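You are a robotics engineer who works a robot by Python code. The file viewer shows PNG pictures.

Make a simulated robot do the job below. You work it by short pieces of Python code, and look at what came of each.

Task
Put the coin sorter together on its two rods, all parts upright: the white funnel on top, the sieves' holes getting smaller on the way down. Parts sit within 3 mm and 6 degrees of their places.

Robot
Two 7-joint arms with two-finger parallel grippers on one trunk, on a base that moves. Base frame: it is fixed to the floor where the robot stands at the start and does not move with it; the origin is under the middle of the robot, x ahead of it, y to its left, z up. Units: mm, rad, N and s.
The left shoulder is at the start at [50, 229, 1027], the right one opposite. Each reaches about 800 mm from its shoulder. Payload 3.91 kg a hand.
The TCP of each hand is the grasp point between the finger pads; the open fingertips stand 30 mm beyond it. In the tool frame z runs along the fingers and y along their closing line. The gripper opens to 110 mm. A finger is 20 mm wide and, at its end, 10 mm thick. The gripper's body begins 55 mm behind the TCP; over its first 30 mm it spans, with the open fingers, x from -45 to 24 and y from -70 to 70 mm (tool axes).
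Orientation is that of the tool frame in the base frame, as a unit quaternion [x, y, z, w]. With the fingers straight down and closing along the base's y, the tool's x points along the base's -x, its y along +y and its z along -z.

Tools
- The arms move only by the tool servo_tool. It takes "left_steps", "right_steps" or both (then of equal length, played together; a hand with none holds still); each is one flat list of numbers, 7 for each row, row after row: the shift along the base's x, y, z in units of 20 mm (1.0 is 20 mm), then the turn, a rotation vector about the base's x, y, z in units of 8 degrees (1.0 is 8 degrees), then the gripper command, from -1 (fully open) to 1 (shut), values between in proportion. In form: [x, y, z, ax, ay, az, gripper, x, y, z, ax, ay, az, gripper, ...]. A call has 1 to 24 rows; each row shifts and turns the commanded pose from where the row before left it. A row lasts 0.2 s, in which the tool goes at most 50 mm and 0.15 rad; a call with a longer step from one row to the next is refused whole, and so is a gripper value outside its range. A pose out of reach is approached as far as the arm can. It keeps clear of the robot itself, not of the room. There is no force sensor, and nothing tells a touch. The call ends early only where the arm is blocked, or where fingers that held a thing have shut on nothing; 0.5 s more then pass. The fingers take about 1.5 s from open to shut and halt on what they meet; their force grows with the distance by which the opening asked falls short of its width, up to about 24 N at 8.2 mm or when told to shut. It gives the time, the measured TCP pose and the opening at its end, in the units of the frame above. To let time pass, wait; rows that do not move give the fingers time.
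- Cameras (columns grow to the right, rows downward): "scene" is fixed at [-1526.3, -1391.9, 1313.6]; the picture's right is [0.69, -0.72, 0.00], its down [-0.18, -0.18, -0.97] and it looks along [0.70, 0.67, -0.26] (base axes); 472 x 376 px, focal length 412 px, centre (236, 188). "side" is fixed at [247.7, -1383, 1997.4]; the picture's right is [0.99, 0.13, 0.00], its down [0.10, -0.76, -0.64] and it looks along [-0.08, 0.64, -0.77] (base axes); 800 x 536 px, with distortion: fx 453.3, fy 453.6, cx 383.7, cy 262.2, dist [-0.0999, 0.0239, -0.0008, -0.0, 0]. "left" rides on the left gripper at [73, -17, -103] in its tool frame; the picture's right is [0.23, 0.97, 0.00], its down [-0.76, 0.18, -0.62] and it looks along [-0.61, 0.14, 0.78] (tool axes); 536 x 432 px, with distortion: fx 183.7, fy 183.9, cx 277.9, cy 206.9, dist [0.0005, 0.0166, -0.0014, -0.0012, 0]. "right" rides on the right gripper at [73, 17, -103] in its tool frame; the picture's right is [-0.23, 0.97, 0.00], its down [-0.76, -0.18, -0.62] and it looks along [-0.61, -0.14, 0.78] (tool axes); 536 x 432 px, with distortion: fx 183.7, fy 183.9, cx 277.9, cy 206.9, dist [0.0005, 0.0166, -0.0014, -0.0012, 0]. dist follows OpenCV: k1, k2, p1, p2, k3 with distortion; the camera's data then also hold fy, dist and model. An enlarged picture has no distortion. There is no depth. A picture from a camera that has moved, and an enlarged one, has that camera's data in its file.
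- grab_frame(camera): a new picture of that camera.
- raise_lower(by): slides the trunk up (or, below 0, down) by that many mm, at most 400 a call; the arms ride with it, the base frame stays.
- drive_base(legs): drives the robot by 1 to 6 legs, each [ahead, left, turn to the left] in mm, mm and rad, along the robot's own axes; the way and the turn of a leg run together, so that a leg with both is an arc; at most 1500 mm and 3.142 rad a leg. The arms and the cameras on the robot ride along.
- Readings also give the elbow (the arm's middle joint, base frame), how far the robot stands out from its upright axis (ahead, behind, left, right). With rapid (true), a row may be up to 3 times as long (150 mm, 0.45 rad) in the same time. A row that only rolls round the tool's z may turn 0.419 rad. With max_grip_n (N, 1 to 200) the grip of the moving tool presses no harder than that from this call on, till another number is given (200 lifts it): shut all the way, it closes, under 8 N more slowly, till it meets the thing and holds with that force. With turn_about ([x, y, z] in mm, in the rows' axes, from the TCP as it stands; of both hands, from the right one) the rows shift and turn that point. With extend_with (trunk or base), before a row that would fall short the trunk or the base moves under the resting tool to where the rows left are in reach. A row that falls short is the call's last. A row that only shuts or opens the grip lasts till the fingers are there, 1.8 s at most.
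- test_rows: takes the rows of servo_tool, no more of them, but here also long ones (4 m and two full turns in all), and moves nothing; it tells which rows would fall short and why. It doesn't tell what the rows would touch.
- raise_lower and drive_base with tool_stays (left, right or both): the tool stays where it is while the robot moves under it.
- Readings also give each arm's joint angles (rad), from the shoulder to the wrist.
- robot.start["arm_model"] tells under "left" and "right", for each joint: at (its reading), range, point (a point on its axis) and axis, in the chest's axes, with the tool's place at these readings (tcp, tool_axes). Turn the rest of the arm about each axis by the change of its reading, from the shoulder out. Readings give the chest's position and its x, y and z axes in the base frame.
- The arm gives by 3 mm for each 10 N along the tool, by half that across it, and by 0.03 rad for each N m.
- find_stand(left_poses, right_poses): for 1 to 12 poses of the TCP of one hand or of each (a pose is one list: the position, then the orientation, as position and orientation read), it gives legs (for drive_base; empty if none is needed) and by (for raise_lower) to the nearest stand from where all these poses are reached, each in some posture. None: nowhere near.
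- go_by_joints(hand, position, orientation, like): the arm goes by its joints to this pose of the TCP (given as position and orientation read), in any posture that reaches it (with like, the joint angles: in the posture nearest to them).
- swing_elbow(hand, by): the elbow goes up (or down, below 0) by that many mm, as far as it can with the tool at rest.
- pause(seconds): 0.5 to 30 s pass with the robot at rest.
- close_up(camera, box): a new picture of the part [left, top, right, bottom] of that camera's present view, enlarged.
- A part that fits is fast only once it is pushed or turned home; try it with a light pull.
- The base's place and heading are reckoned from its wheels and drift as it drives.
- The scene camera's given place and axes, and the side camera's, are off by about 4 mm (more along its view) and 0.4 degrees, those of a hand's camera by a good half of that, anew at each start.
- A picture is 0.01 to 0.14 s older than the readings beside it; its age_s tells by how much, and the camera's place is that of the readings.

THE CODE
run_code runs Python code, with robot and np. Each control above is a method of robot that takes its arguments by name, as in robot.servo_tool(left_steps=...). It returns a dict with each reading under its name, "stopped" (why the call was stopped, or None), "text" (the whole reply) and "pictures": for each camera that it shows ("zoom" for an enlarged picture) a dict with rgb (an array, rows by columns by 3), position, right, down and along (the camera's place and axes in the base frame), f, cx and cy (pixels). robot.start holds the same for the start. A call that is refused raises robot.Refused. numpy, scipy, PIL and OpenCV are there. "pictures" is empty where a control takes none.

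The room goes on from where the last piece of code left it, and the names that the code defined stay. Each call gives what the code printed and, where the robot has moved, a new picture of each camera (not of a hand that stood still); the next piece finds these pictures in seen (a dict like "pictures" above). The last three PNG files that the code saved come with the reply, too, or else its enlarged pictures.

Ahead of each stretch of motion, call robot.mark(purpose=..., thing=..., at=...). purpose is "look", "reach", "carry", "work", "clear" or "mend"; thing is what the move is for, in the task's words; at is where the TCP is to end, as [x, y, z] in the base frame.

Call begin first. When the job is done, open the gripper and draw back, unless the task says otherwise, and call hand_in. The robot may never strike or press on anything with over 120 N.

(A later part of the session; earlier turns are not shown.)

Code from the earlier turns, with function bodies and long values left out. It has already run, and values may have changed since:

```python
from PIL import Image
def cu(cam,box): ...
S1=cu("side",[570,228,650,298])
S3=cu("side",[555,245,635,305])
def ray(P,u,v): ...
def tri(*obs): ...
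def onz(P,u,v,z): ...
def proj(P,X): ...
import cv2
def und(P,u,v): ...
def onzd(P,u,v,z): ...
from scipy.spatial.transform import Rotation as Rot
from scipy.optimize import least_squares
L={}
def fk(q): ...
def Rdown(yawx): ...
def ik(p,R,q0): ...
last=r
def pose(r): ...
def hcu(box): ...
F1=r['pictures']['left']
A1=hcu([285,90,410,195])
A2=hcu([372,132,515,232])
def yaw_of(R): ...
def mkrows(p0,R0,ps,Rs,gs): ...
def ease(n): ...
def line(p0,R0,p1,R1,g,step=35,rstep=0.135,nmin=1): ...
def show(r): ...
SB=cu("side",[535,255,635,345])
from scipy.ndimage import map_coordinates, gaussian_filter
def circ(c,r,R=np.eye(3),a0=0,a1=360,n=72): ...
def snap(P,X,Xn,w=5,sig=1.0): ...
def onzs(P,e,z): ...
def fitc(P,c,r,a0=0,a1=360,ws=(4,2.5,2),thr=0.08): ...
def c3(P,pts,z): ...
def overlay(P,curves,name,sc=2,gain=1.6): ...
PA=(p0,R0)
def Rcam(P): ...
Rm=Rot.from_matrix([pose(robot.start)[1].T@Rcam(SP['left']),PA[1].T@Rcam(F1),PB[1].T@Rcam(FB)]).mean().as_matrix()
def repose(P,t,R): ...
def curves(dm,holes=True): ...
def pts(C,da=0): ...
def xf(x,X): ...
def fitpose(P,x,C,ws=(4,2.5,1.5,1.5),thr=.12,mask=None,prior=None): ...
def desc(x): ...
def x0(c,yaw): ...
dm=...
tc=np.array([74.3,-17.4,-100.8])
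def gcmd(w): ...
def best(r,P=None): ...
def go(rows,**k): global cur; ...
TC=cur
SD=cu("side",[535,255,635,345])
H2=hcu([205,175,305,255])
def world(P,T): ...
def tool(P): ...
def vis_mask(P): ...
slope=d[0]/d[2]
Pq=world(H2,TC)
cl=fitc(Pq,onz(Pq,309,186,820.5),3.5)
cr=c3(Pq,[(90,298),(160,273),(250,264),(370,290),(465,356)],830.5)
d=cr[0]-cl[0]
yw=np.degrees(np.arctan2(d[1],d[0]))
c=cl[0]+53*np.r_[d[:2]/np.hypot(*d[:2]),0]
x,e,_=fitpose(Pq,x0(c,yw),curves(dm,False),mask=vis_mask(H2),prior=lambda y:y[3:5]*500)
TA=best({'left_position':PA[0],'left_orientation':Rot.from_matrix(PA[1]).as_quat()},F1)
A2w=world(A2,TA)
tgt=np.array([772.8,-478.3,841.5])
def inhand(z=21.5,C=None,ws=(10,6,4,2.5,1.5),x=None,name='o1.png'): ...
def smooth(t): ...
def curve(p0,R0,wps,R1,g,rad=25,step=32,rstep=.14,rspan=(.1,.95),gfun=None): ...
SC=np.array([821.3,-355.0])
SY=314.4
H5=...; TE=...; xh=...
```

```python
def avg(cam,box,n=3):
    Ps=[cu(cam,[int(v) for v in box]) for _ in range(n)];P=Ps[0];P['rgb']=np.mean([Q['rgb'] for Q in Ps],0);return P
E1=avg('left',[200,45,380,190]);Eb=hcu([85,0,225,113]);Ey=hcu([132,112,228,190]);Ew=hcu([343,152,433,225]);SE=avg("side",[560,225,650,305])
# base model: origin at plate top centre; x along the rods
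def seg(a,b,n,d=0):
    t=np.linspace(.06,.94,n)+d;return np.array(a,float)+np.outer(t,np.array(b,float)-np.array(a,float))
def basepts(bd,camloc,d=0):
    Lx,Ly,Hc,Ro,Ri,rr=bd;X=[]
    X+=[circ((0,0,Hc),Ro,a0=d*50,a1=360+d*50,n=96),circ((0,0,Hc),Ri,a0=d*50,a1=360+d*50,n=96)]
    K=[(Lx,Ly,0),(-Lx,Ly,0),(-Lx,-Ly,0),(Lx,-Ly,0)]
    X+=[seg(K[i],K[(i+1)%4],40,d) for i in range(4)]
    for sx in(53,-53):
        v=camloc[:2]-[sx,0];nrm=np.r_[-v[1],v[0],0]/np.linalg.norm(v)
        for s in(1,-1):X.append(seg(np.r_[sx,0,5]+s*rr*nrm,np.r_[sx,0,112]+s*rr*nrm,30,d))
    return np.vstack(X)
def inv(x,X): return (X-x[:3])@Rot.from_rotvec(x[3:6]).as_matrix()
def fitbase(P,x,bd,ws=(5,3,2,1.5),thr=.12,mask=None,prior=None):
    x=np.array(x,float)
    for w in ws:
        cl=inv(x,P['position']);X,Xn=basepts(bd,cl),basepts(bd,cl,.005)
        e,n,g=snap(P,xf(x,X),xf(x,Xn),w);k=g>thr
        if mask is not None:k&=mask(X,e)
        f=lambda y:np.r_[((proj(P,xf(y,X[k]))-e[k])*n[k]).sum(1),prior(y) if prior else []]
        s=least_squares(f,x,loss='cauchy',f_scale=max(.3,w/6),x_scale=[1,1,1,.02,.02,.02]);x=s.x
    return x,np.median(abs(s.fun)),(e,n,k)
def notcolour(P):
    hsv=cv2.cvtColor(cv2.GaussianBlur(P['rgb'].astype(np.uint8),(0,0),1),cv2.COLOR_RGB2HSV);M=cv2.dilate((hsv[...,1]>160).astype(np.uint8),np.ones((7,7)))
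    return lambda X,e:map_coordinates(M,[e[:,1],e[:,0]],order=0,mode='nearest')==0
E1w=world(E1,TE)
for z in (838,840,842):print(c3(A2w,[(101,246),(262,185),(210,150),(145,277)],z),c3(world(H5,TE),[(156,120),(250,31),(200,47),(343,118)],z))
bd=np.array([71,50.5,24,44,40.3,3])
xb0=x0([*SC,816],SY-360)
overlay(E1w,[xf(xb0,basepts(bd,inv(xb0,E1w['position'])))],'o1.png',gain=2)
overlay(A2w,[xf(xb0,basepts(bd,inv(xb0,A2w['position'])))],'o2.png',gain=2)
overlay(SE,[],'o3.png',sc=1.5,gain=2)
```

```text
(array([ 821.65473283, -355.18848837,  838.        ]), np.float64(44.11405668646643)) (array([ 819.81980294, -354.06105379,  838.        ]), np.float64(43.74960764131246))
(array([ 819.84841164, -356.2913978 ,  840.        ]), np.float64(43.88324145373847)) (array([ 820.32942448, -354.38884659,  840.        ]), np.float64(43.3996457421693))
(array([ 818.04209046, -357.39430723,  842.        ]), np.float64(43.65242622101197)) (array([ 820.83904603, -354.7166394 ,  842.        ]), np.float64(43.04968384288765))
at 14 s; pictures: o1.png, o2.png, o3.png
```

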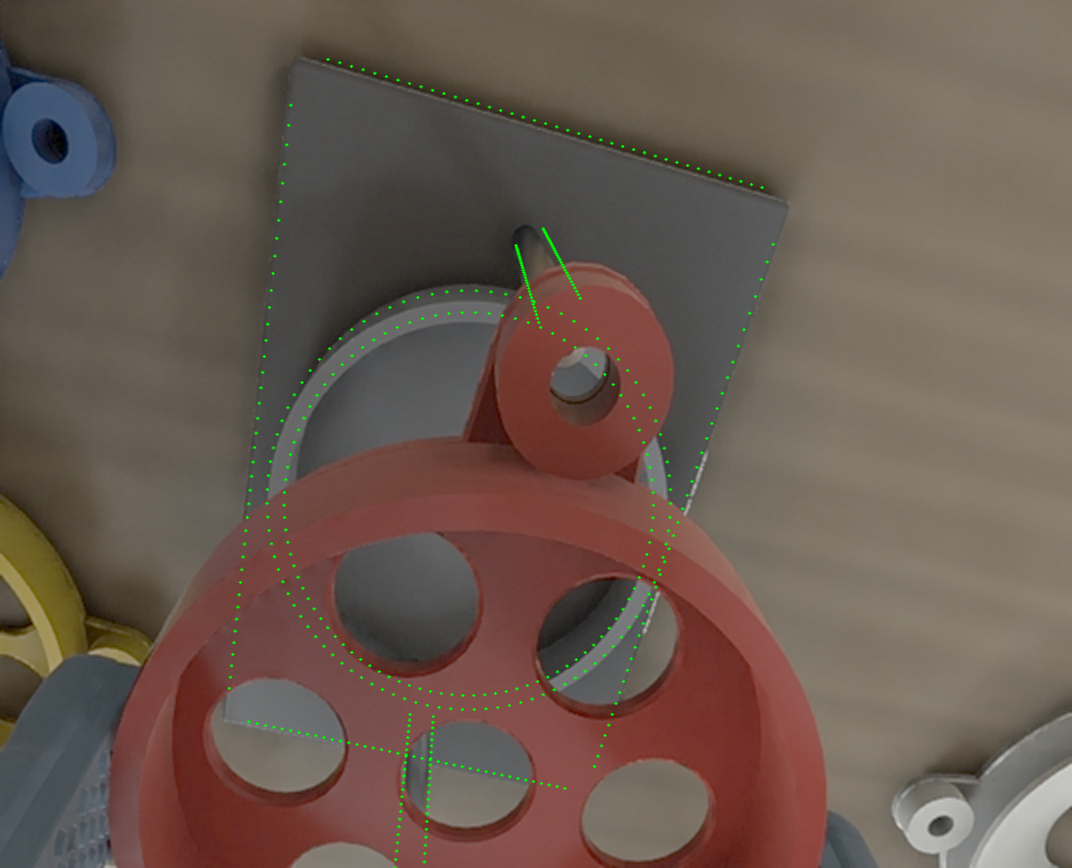

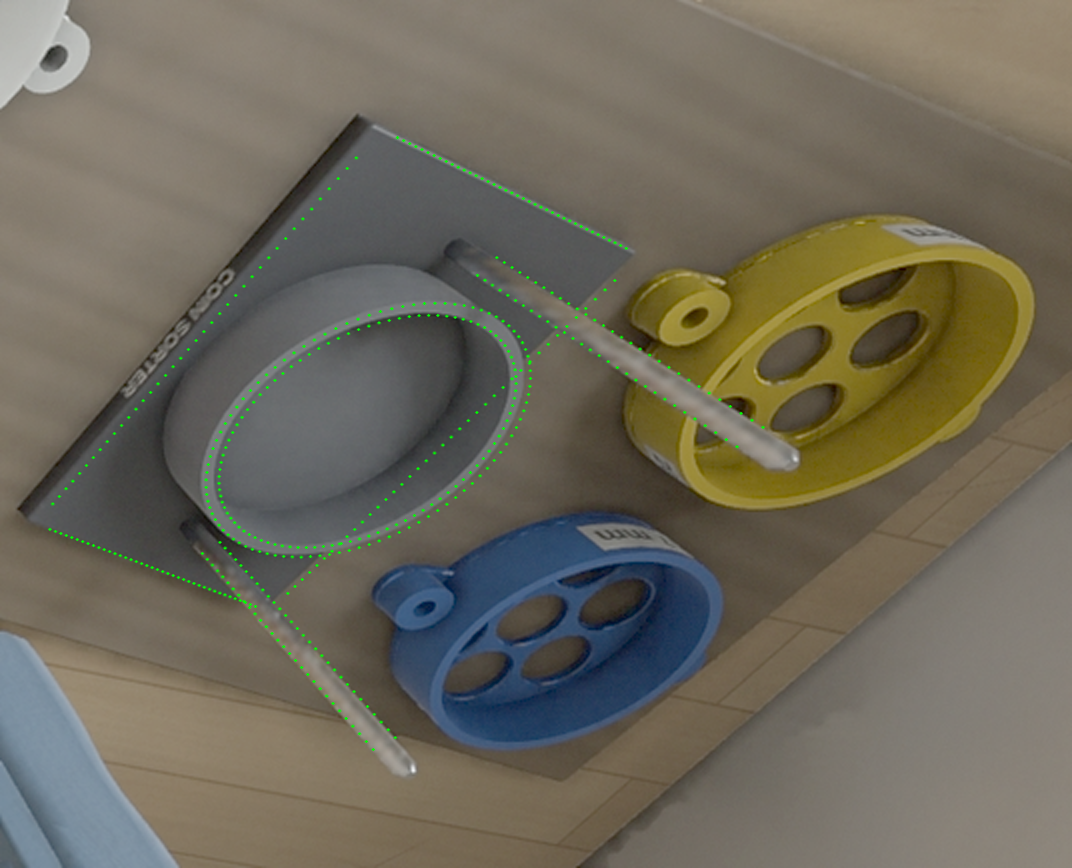

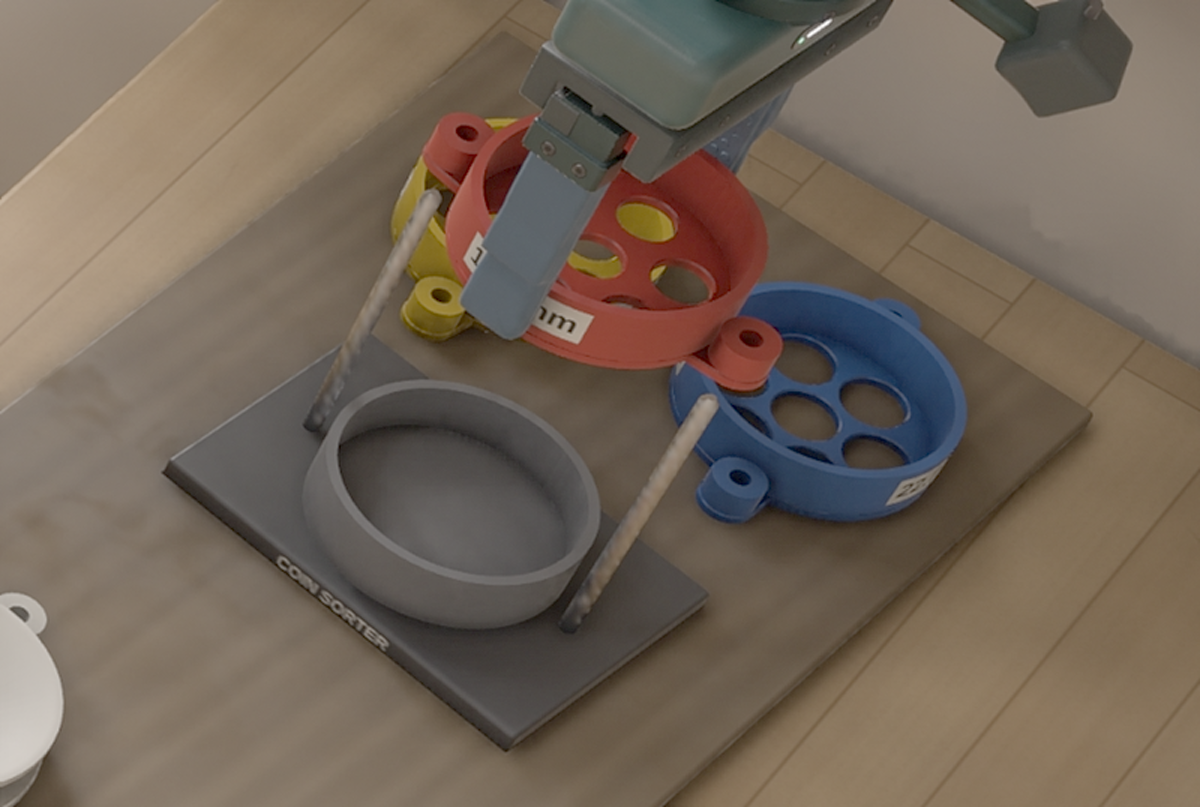

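```python
def notheld(P,x,holes=True):
    """pixels not covered by the held part (pose x in the tool frame)"""
    Q=tool(P);M=np.zeros(P['rgb'].shape[:2],np.uint8)
    def hull(X,v): cv2.fillConvexPoly(M,cv2.convexHull(np.round(proj(Q,xf(x,X))).astype(np.int32)),v)
    hull(np.vstack([circ((0,0,11),45.5),circ((0,0,-13),45.5)]),1)
    hull(np.vstack([circ((53,0,0),10.5),circ((53,0,-13),10.5),circ((40,0,-13),12)]),1)
    if holes:
        for c,r_,n in curves(dm)[6:]:
            if c[0]<10: hull(circ(np.array(c)+[0,0,-1],r_-2),0)
    return lambda X,e:map_coordinates(M,[e[:,1],e[:,0]],order=0,mode='nearest')==0
def tiltprior(w): return lambda y:Rot.from_rotvec(y[3:6]).as_matrix()[:2,2]*w
bd=np.array([70,50,22,44.07,40.37,3])
vs=[E1w,A2w,S3];ms=[notheld(E1,xh),None,None]
cS=c3(S3,[(251,225),(495,275),(335,159),(400,343)],838);print(cS)
xs=[x0([819.8,-354,816],SY-360),x0([821.6,-355.2,816],SY-360),x0(cS[0]-[0,0,22],SY-360-1.85)]
for it in range(4):
    R_=[fitbase(P,x,bd,ws=(4,2.5,1.5) if it==0 else (1.5,),mask=m,prior=tiltprior(300)) for P,x,m in zip(vs,xs,ms)];xs=[r_[0] for r_ in R_]
    def f(y):
        b=np.r_[y[:5],3];o=[]
        for i,(P,(_,_,(e,n,k))) in enumerate(zip(vs,R_)):
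            x=y[5+6*i:11+6*i];X=basepts(b,inv(x,P['position']));o+=[((proj(P,xf(x,X[k]))-e[k])*n[k]).sum(1),tiltprior(300)(x)]
        return np.concatenate(o)
    s=least_squares(f,np.r_[bd[:5],np.concatenate(xs)],loss='cauchy',f_scale=.3,x_scale='jac');bd[:5]=s.x[:5];xs=list(s.x[5:].reshape(-1,6))
print(bd.round(2),np.median(abs(s.fun)));[print(desc(x)) for x in xs]
xbE,xbA,xbS=xs
def heldw(T,x): return np.r_[T[0]+T[1]@x[:3],Rot.from_matrix(T[1]@Rot.from_rotvec(x[3:6]).as_matrix()).as_rotvec()]
LB=np.array([[53,0,-13.],[-53,0,-13.]])
print('lug bottoms in base model (hand cam)',inv(xbE,xf(heldw(TE,xh),LB)).round(2))
# same by the side camera
xbS2=fitbase(SE,xbS,bd,ws=(2,1.5),prior=tiltprior(300))[0];print(desc(xbS2))
def rel(xa,xb,xc):
    Ra,Rb,Rc=[Rot.from_rotvec(x[3:6]) for x in(xa,xb,xc)];return np.r_[xf(xc,inv(xa,xb[:3])),(Rc*Ra.inv()*Rb).as_rotvec()]
xhS=rel(xbE,heldw(TE,xh),xbS2)
overlay(SE,[xf(xhS,pts(curves(dm,False))),xf(xbS2,basepts(bd,inv(xbS2,SE['position'])))]+[xf(xhS,circ(c,9.5,n=24)) for c in LB]+[xf(xbS2,np.array([[53,0,120.],[-53,0,120.]]))],'o2.png',sc=1.5,gain=2)
overlay(E1w,[xf(xbE,basepts(bd,inv(xbE,E1w['position']))),xf(xbE,circ((53,0,116),3,n=16)),xf(heldw(TE,xh),circ(LB[0],3.5,n=16))],'o1.png',gain=2)
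```

```text
(array([ 821.68792241, -375.56073367,  838.        ]), np.float64(44.16248355259447))
[70.57 50.44 23.47 44.08 40.38  3.  ] 0.21612818791368152
(array([ 819.88, -354.04,  816.72]), 314.34, array([-0.    ,  0.0017,  1.    ]))
(array([ 820.7 , -356.05,  815.35]), 314.37, array([0.001 , 0.0056, 1.    ]))
(array([ 821.57, -374.61,  814.28]), 312.52, array([-0.0025, -0.002 ,  1.    ]))
lug bottoms in base model (hand cam) [[ 5.3620e+01 -6.0000e-02  1.3331e+02]
 [-5.2380e+01  1.0000e-02  1.3332e+02]]
(array([ 821.48, -374.74,  814.41]), 312.56, array([-2.9e-03, -5.0e-04,  1.0e+00]))
at 14 s; pictures: o2.png, o1.png
```

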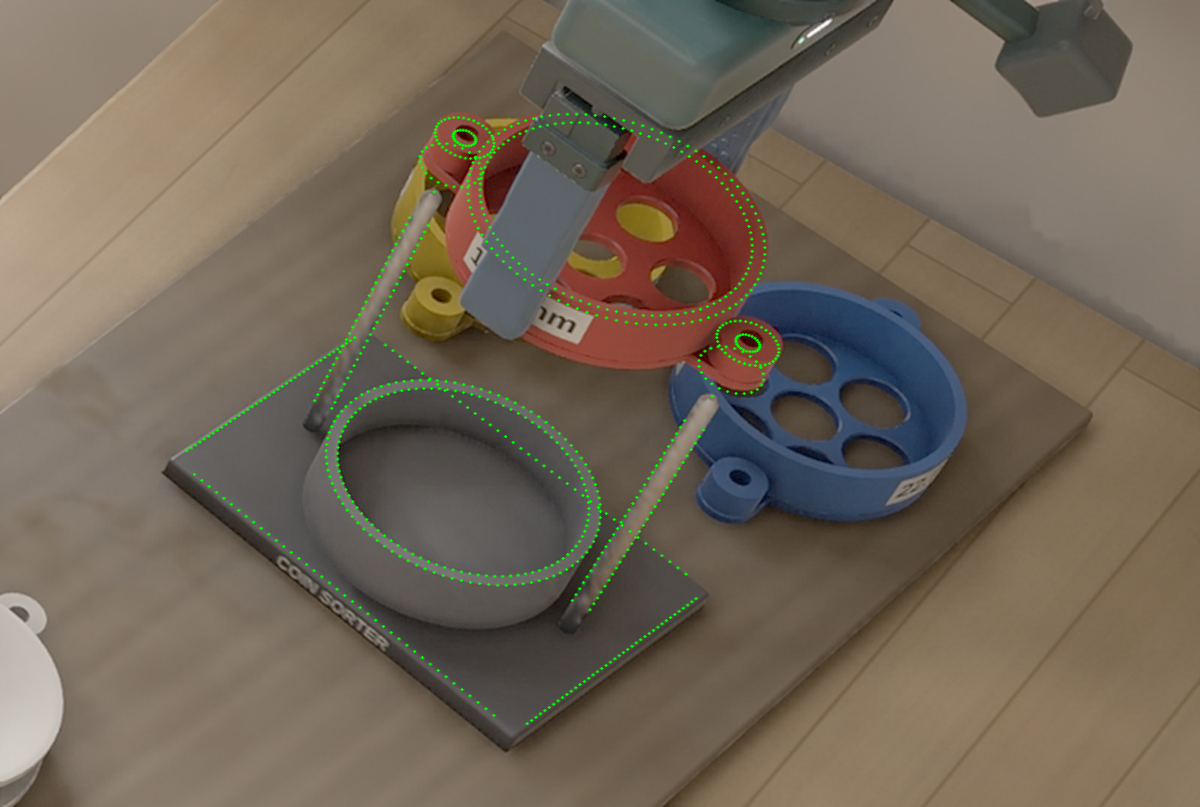

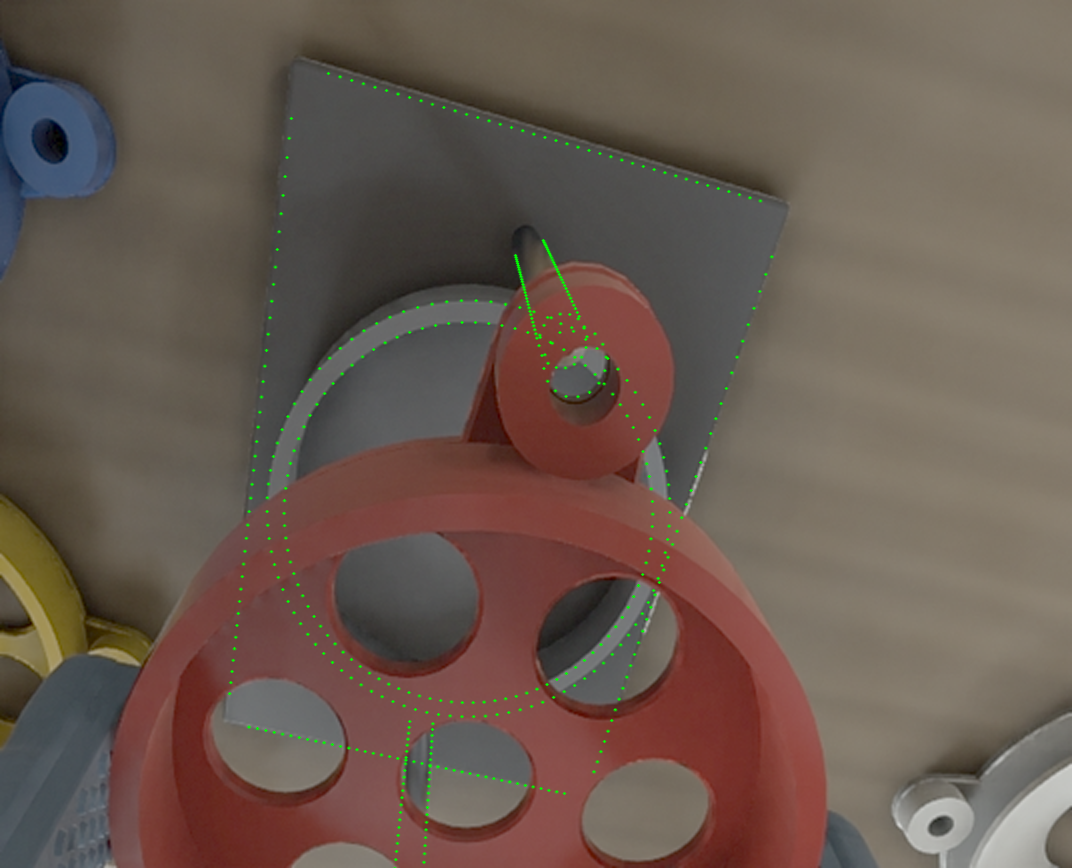

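```python
np.set_printoptions(suppress=True,linewidth=160)
def shift(d,g,step=8,dyaw=0,rv=None):
    rv=np.r_[0,0,np.radians(dyaw)] if rv is None else rv
    return line(np.zeros(3),np.eye(3),np.array(d,float),Rot.from_rotvec(rv).as_matrix(),g,step=step)
d=-0.5*cur[1][:,0];d[2]=-26
go(shift(d,1,step=6))
xh2,H6=inhand(x=xh,ws=(6,4,2.5,1.5))
overlay(cu("scene",[368,135,408,175]),[],'o2.png');overlay(cu("side",[560,225,650,305]),[],'o3.png',sc=1.2,gain=2)
```

```text
stopped None p [ 818.2 -354.4  962. ] yaw 314.35 z [ 0.0011 -0.0026 -1.    ] gap 87.0 q [2.182, 0.944, -2.047, 1.543, -1.229, 1.614, 0.375] elbow(a,l,z) [ 585.  365. 1131.] chest [229.7, -327.4, 1025.9] [228.3, -326.6, -0.65]
best [ 819.1 -354.3  962. ] 314.39 [ 0.0007 -0.0027 -1.    ]
in hand (array([ 0.66,  0.02, 23.96]), 0.1, array([ 0.0011,  0.0063, -1.    ])) 0.247
at 16 s; pictures: scene, left, side, o1.png, o2.png, o3.png
```

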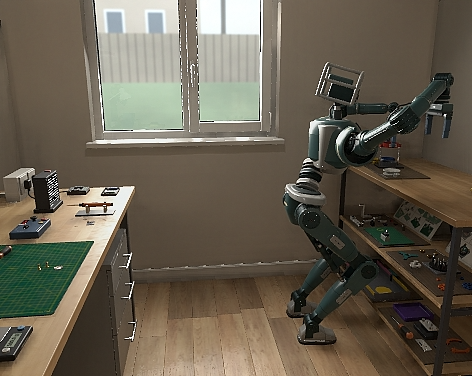

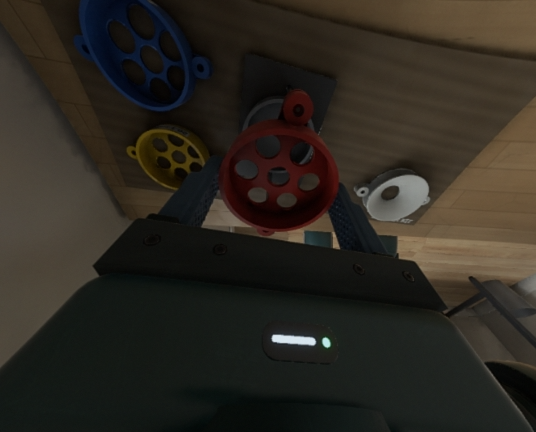

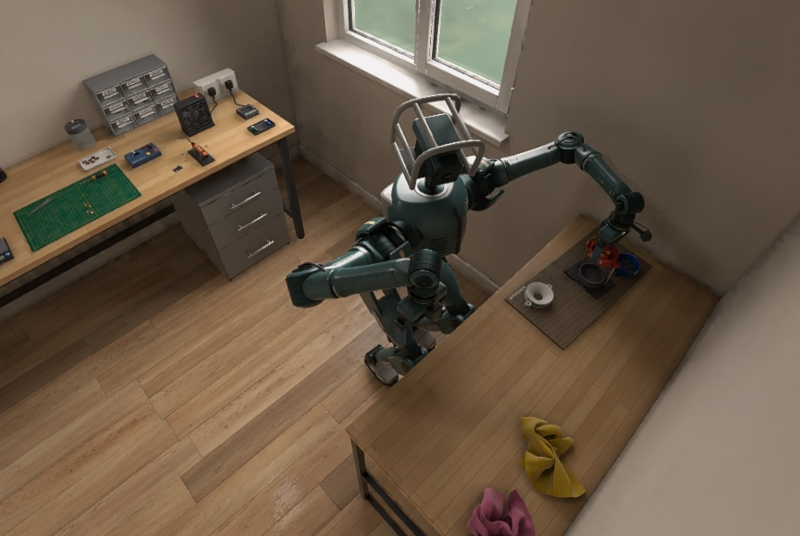

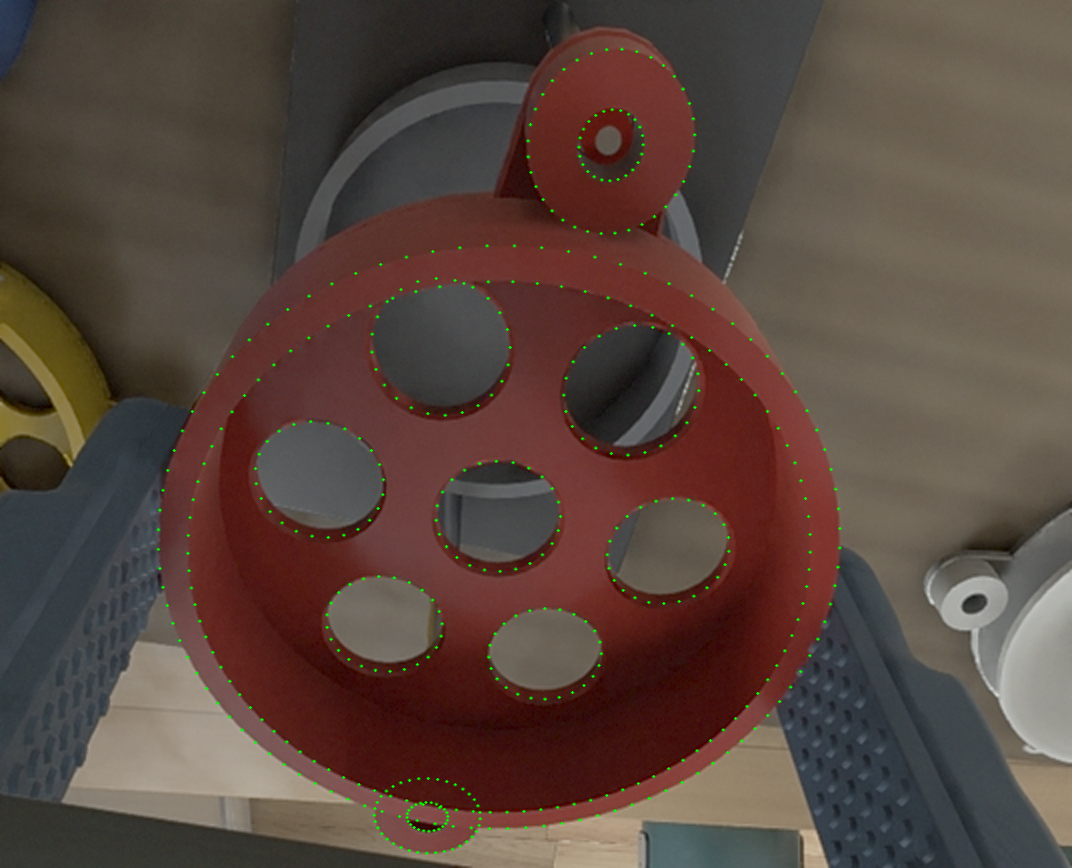

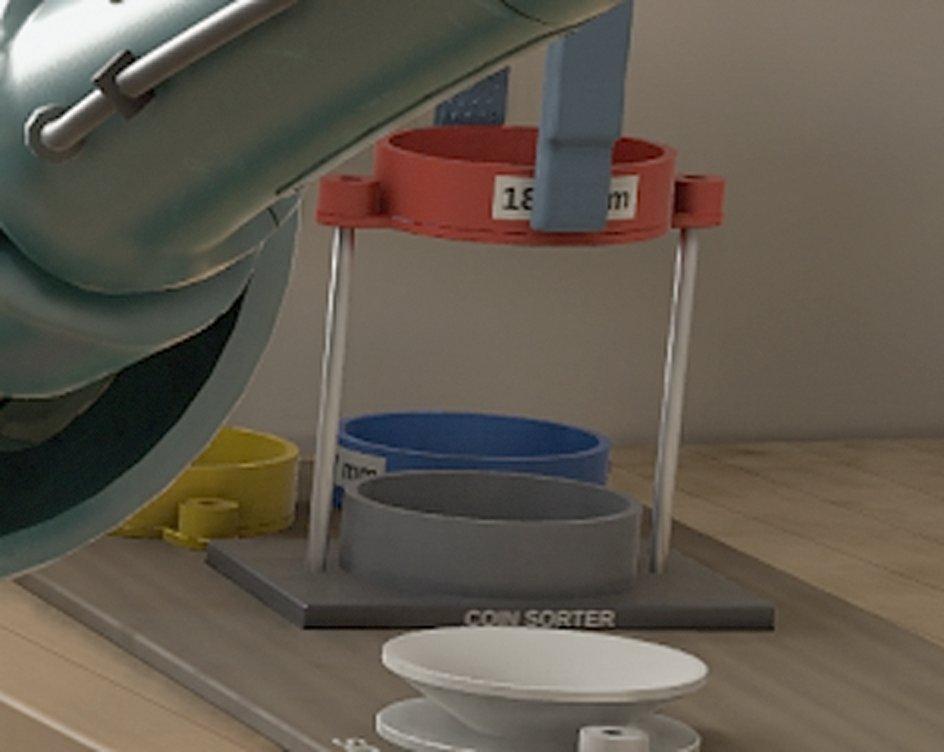

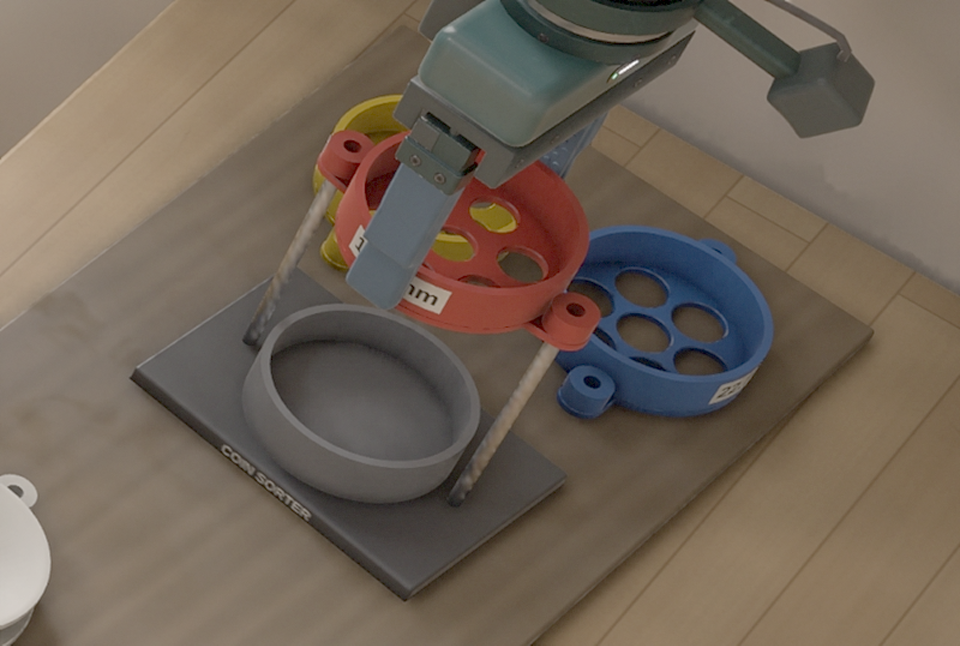

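```python
go(shift([0.2,0.2,-85.5],1,step=14))
xh2,H7=inhand(x=xh,ws=(6,4,2.5,1.5))
overlay(cu("scene",[368,135,408,175]),[],'o2.png')
# yellow and blue from the hover view
for nm,P,rs in [('yellow',Ey,10.05),('blue',Eb,11.35)]:
    c=rel(xbS,x0(L[nm][0]-[0,0,0],L[nm][1]),xbE);d2=dm.copy();d2[7]=rs
    xs_,e,_=fitpose(S1,x0(L[nm][0],L[nm][1]),curves(d2,False),prior=tiltprior(300));c=rel(xbS,xs_,xbE)
    x,e,_=fitpose(world(P,TE),c,curves(d2,False),ws=(10,6,4,2,1.5),prior=tiltprior(300));print(nm,desc(c),desc(x),e);L[nm+'_w']=x
overlay(world(Ey,TE),[xf(L['yellow_w'],pts(curves(dm,False)))],'o3.png')
```

```text
stopped None p [ 819.8 -355.   876.9] yaw 314.31 z [ 0.0011 -0.0026 -1.    ] gap 87.0 q [2.051, 0.976, -2.112, 1.62, -1.314, 1.426, 0.407] elbow(a,l,z) [ 593.  372. 1105.] chest [229.7, -327.4, 1026.4] [228.3, -326.6, -0.65]
best [ 820.2 -355.   876.8] 314.35 [ 0.0006 -0.0024 -1.    ]
in hand (array([ 0.65,  0.04, 23.95]), 0.05, array([ 0.0015,  0.0068, -1.    ])) 0.231
yellow (array([ 868.43, -215.56,  822.86]), 46.55, array([0.0023, 0.0003, 1.    ])) (array([ 868.71, -214.24,  820.52]), 46.52, array([ 0.    , -0.0033,  1.    ])) 0.011817703149878102
blue (array([ 954.26, -281.25,  822.82]), 51.72, array([ 0.0021, -0.0003,  1.    ])) (array([ 954.57, -279.91,  820.42]), 51.68, array([ 0.0011, -0.0038,  1.    ])) 0.02051376882602282
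at 18 s; pictures: scene, left, side, o1.png, o2.png, o3.png
```

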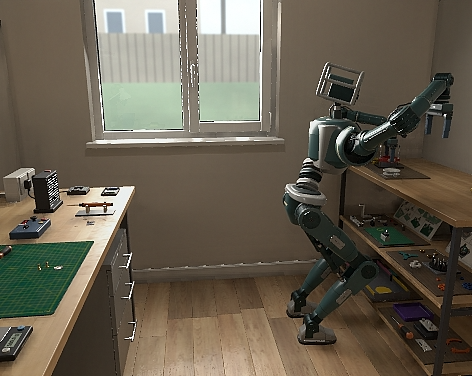

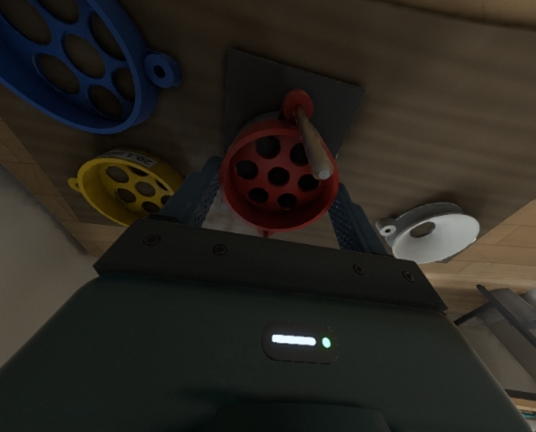

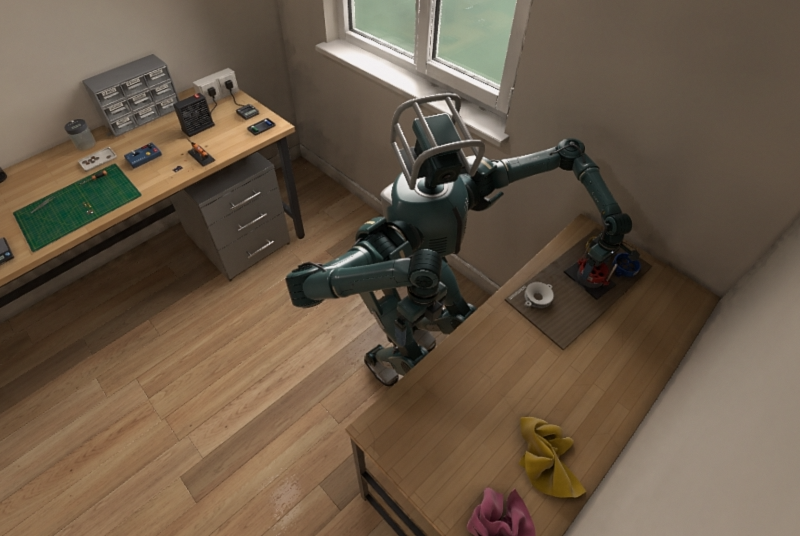

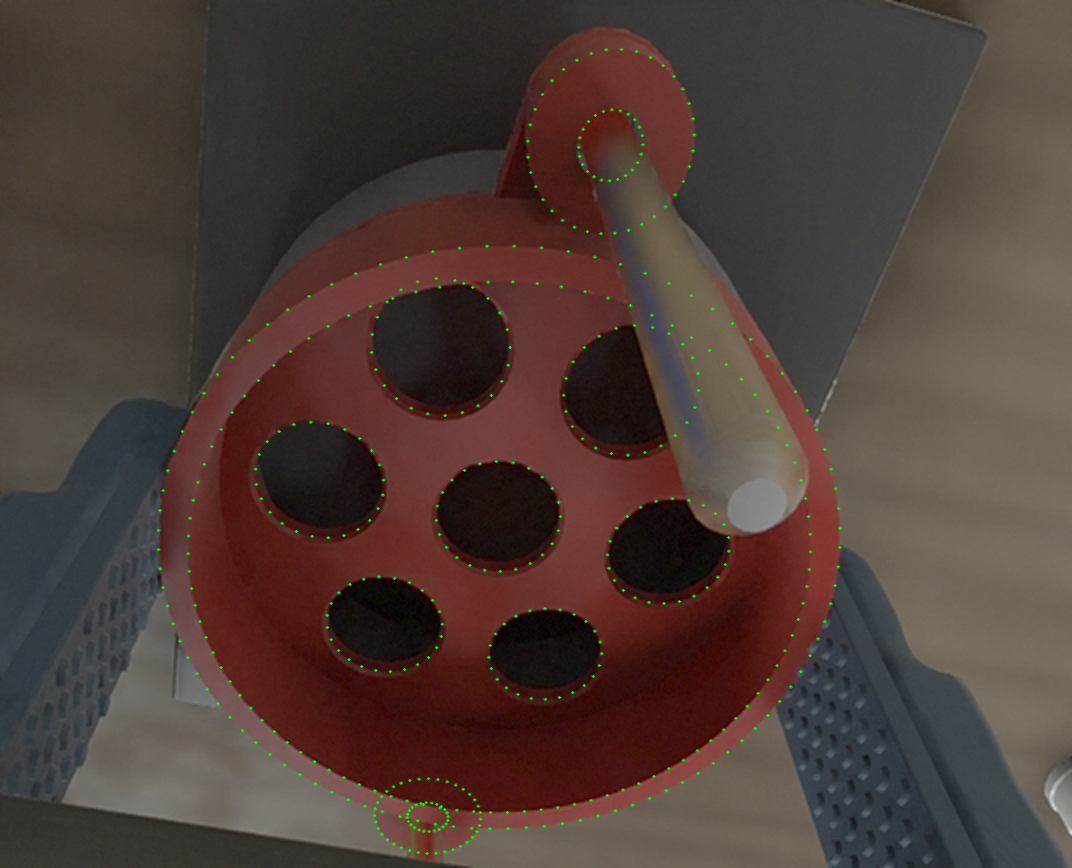

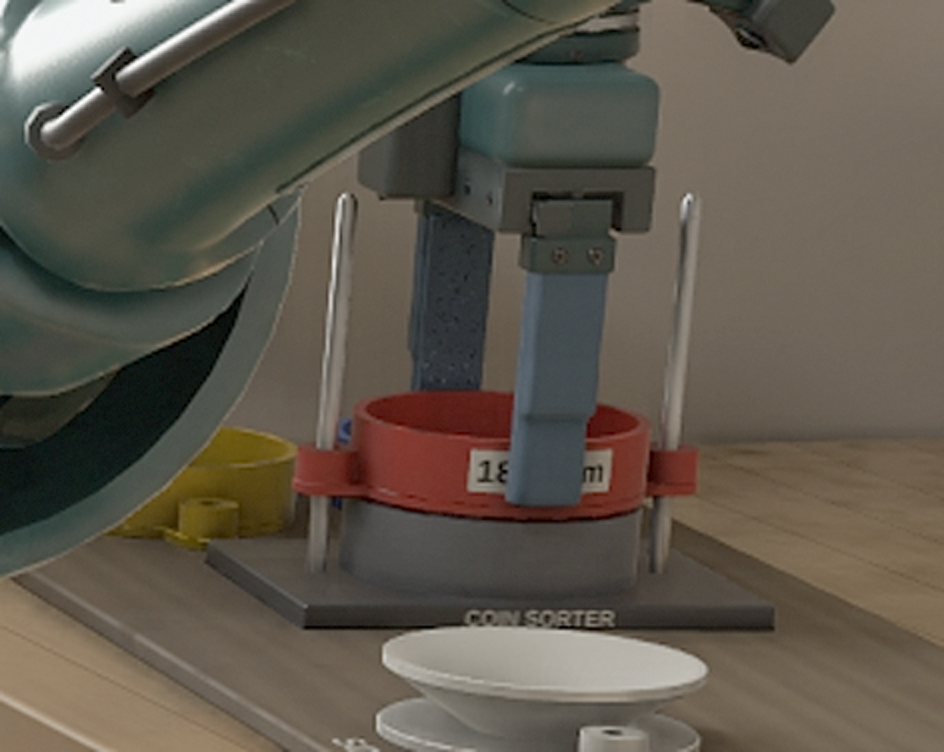

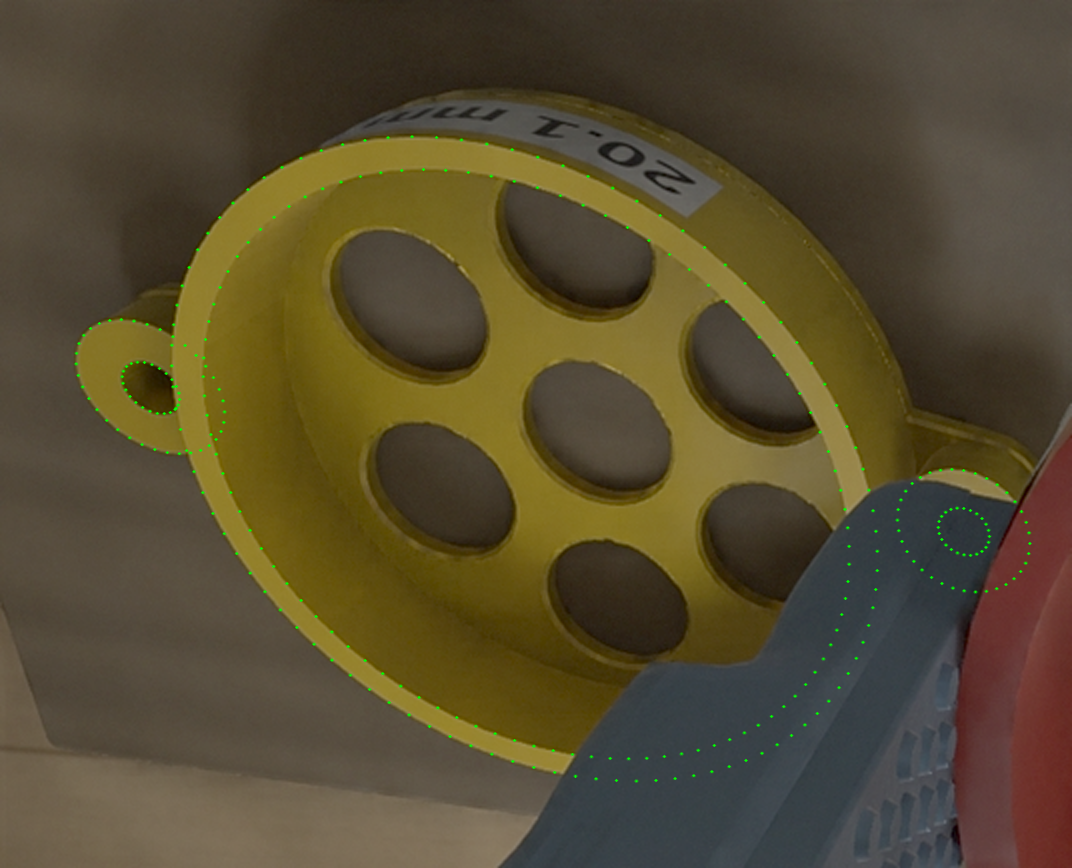

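```python
RODS=xf(xbE,np.array([[53,0,0],[-53,0,0.]]))[:,:2];RTOP=937
def boxpts(x,y,z,n=5): return np.array(np.meshgrid(np.linspace(*x,n),np.linspace(*y,n),np.linspace(*z,n))).reshape(3,-1).T
HAND=np.vstack([boxpts((-10,10),(44,70),(-55,30)),boxpts((-10,10),(-70,-44),(-55,30)),boxpts((-45,24),(-70,70),(-110,-55),12),boxpts((50,110),(-42,8),(-135,-86),8)])
PART=np.vstack([circ((0,0,38),r_) for r_ in(10,22,33,44)]+[circ((s*53,0,38),9) for s in(1,-1)])
def clear(ps,Rs,G):
    out=[]
    for p,R in zip(ps,Rs):
        X=G@R.T+p;out.append(min(np.hypot(np.hypot(*(X[:,:2]-r_).T),np.maximum(0,X[:,2]-RTOP)).min() for r_ in RODS)-3)
    return np.array(out)
def table(ps,Rs,G): print(np.c_[ps,[yaw_of(R) for R in Rs],clear(ps,Rs,G)].round())
TRED=cur
p=cur[0];y=L['yellow_w'];yw=desc(y)[1]+180
robot.mark(purpose="clear",thing="red sieve (18.5 mm holes)",at=p.round(1).tolist())
go([0,0,0,0,0,0,gcmd(100)]);p=cur[0]
rows,ps,Rs=curve(*cur,[[p[0],p[1],985],[y[0],y[1],985],[y[0],y[1],885]],Rdown(yw),gcmd(100),rad=55,step=32,rspan=(.2,.85))
table(ps,Rs,HAND);t=robot.test_rows(left_steps=rows)['text'];print(t)
if 'every row' in t and clear(ps,Rs,HAND)[3:].min()>12:
    robot.mark(purpose="reach",thing="yellow sieve (20.1 mm holes)",at=[float(y[0]),float(y[1]),842.])
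    go(rows)
    def locate(xw,C,name='o1.png',ws=(10,6,4,2.5,1.5)):
        F=world(robot.grab_frame(camera='left')['pictures']['left'],cur);u=proj(F,xf(xw,pts(C)));lo=np.maximum(u.min(0)-12,0);hi=np.minimum(u.max(0)+12,[536,432])
        P=hcu([*lo,*hi]);x,e,_=fitpose(world(P,cur),xw,C,ws=ws,mask=vis_mask(P),prior=tiltprior(100));print('located',desc(x),round(e,3))
        overlay(world(P,cur),[xf(x,pts(C))],name);return x,e
    xy,e=locate(y,curves(dm,False))
```

```text
stopped None p [ 818.6 -354.5  876.4] yaw 314.35 z [ 0.0011 -0.0026 -1.    ] gap 99.8 q [2.051, 0.976, -2.112, 1.621, -1.314, 1.426, 0.408] elbow(a,l,z) [ 593.  372. 1105.] chest [229.7, -327.4, 1026.4] [228.3, -326.6, -0.65]
best [ 819.2 -354.7  877.3] 314.42 [ 0.0011 -0.0027 -1.    ]
[[ 819. -355.  883.  314.    7.]
 [ 819. -355.  894.  314.   13.]
 [ 819. -355.  911.  314.   27.]
 [ 819. -355.  928.  314.   43.]
 [ 820. -354.  944.  311.   56.]
 [ 821. -349.  960.  307.   48.]
 [ 824. -340.  973.  301.   35.]
 [ 829. -327.  981.  294.   21.]
 [ 834. -311.  985.  286.   15.]
 [ 840. -296.  985.  279.   15.]
 [ 845. -280.  985.  271.   28.]
 [ 851. -265.  985.  263.   50.]
 [ 856. -249.  983.  255.   73.]
 [ 861. -235.  977.  247.   93.]
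 [ 865. -223.  966.  241.  110.]
 [ 868. -217.  951.  235.  100.]
 [ 869. -214.  935.  230.   84.]
 [ 869. -214.  919.  227.   69.]
 [ 869. -214.  902.  227.   53.]
 [ 869. -214.  890.  227.   43.]
 [ 869. -214.  885.  227.   38.]]
every row is in reach
stopped None p [ 869.8 -212.3  884.5] yaw 226.41 z [ 0.006  -0.0039 -1.    ] gap 99.8 q [2.082, 1.304, -2.054, 1.548, -1.445, 1.58, -1.468] elbow(a,l,z) [ 510.  414. 1067.] chest [229.7, -327.4, 1025.8] [228.3, -326.6, -0.65]
best [ 869.5 -211.9  884.2] 226.43 [ 0.0064 -0.0034 -1.    ]
located (array([ 870.27, -214.5 ,  820.1 ]), 46.49, array([-0.0015, -0.0005,  1.    ])) 0.013
at 23 s; pictures: scene, left, side, o1.png
```

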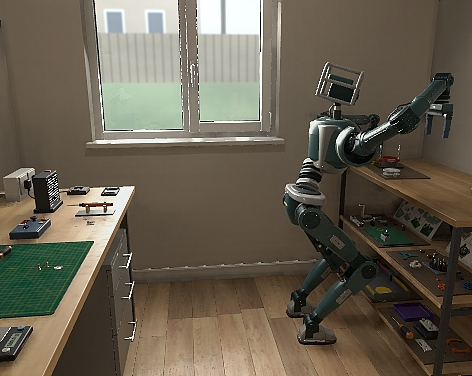

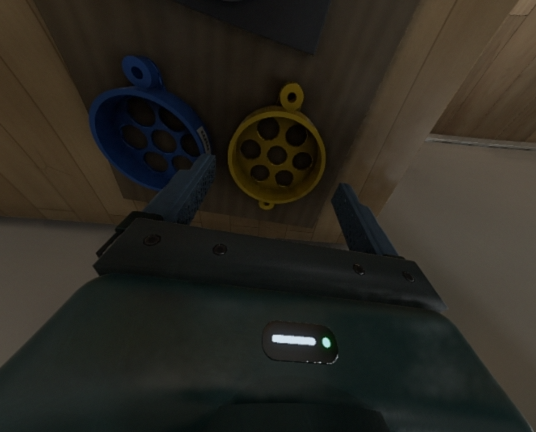

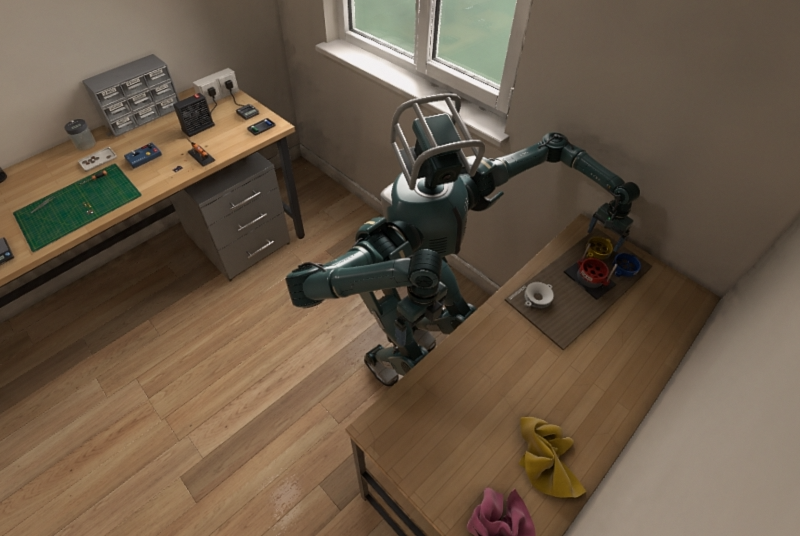

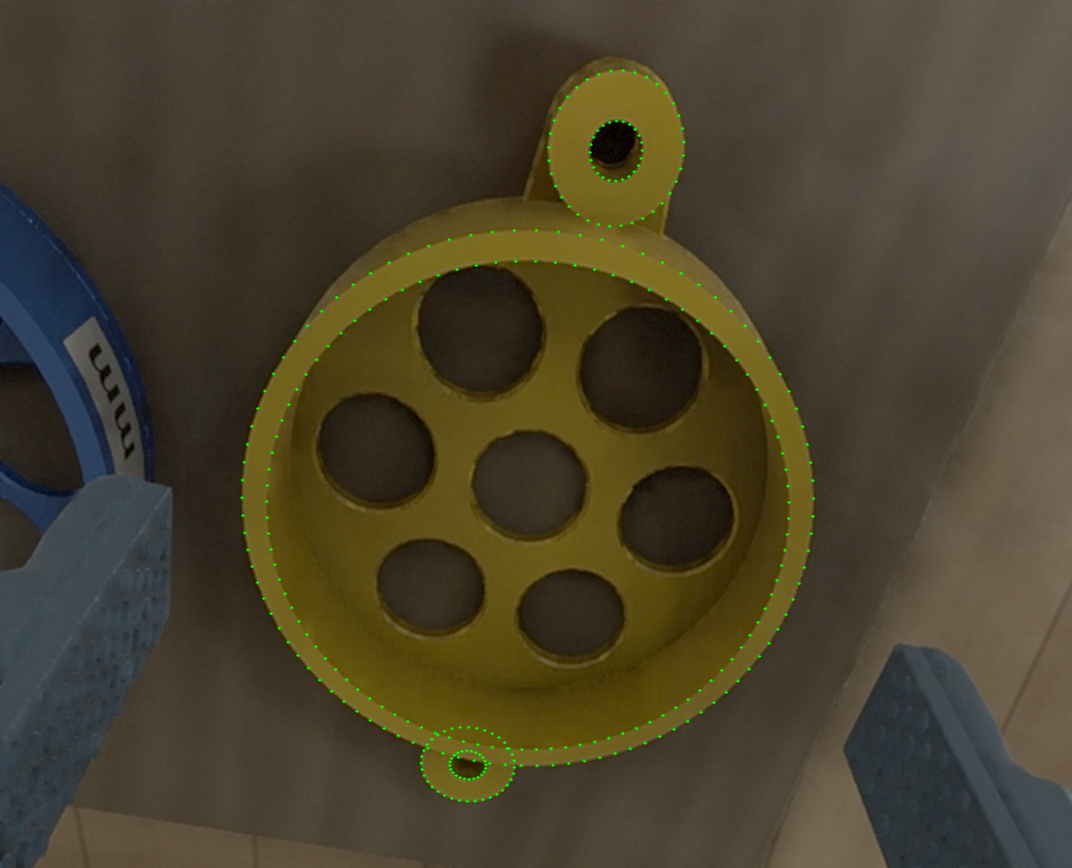

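```python
tgt=np.r_[xy[:2]+0.6*cur[1][:2,1],xy[2]+23]
go(line(*cur,tgt,Rdown(desc(xy)[1]+180),gcmd(100),step=13))
CS=curves(dm,False)
xh,H8=inhand(z=23,C=CS)
```

```text
stopped None p [ 869.8 -215.5  843.7] yaw 226.31 z [-0.0008  0.0018 -1.    ] gap 99.8 q [1.993, 1.299, -2.073, 1.553, -1.459, 1.48, -1.459] elbow(a,l,z) [ 515.  418. 1062.] chest [229.7, -327.4, 1025.8] [228.3, -326.6, -0.65]
best [ 870.  -215.9  843.6] 226.4 [-0.0006  0.0028 -1.    ]
in hand (array([-0.8 , -0.09, 23.56]), 359.93, array([-0.0011,  0.0013, -1.    ])) 0.233
at 25 s; pictures: scene, left, side, o1.png
```

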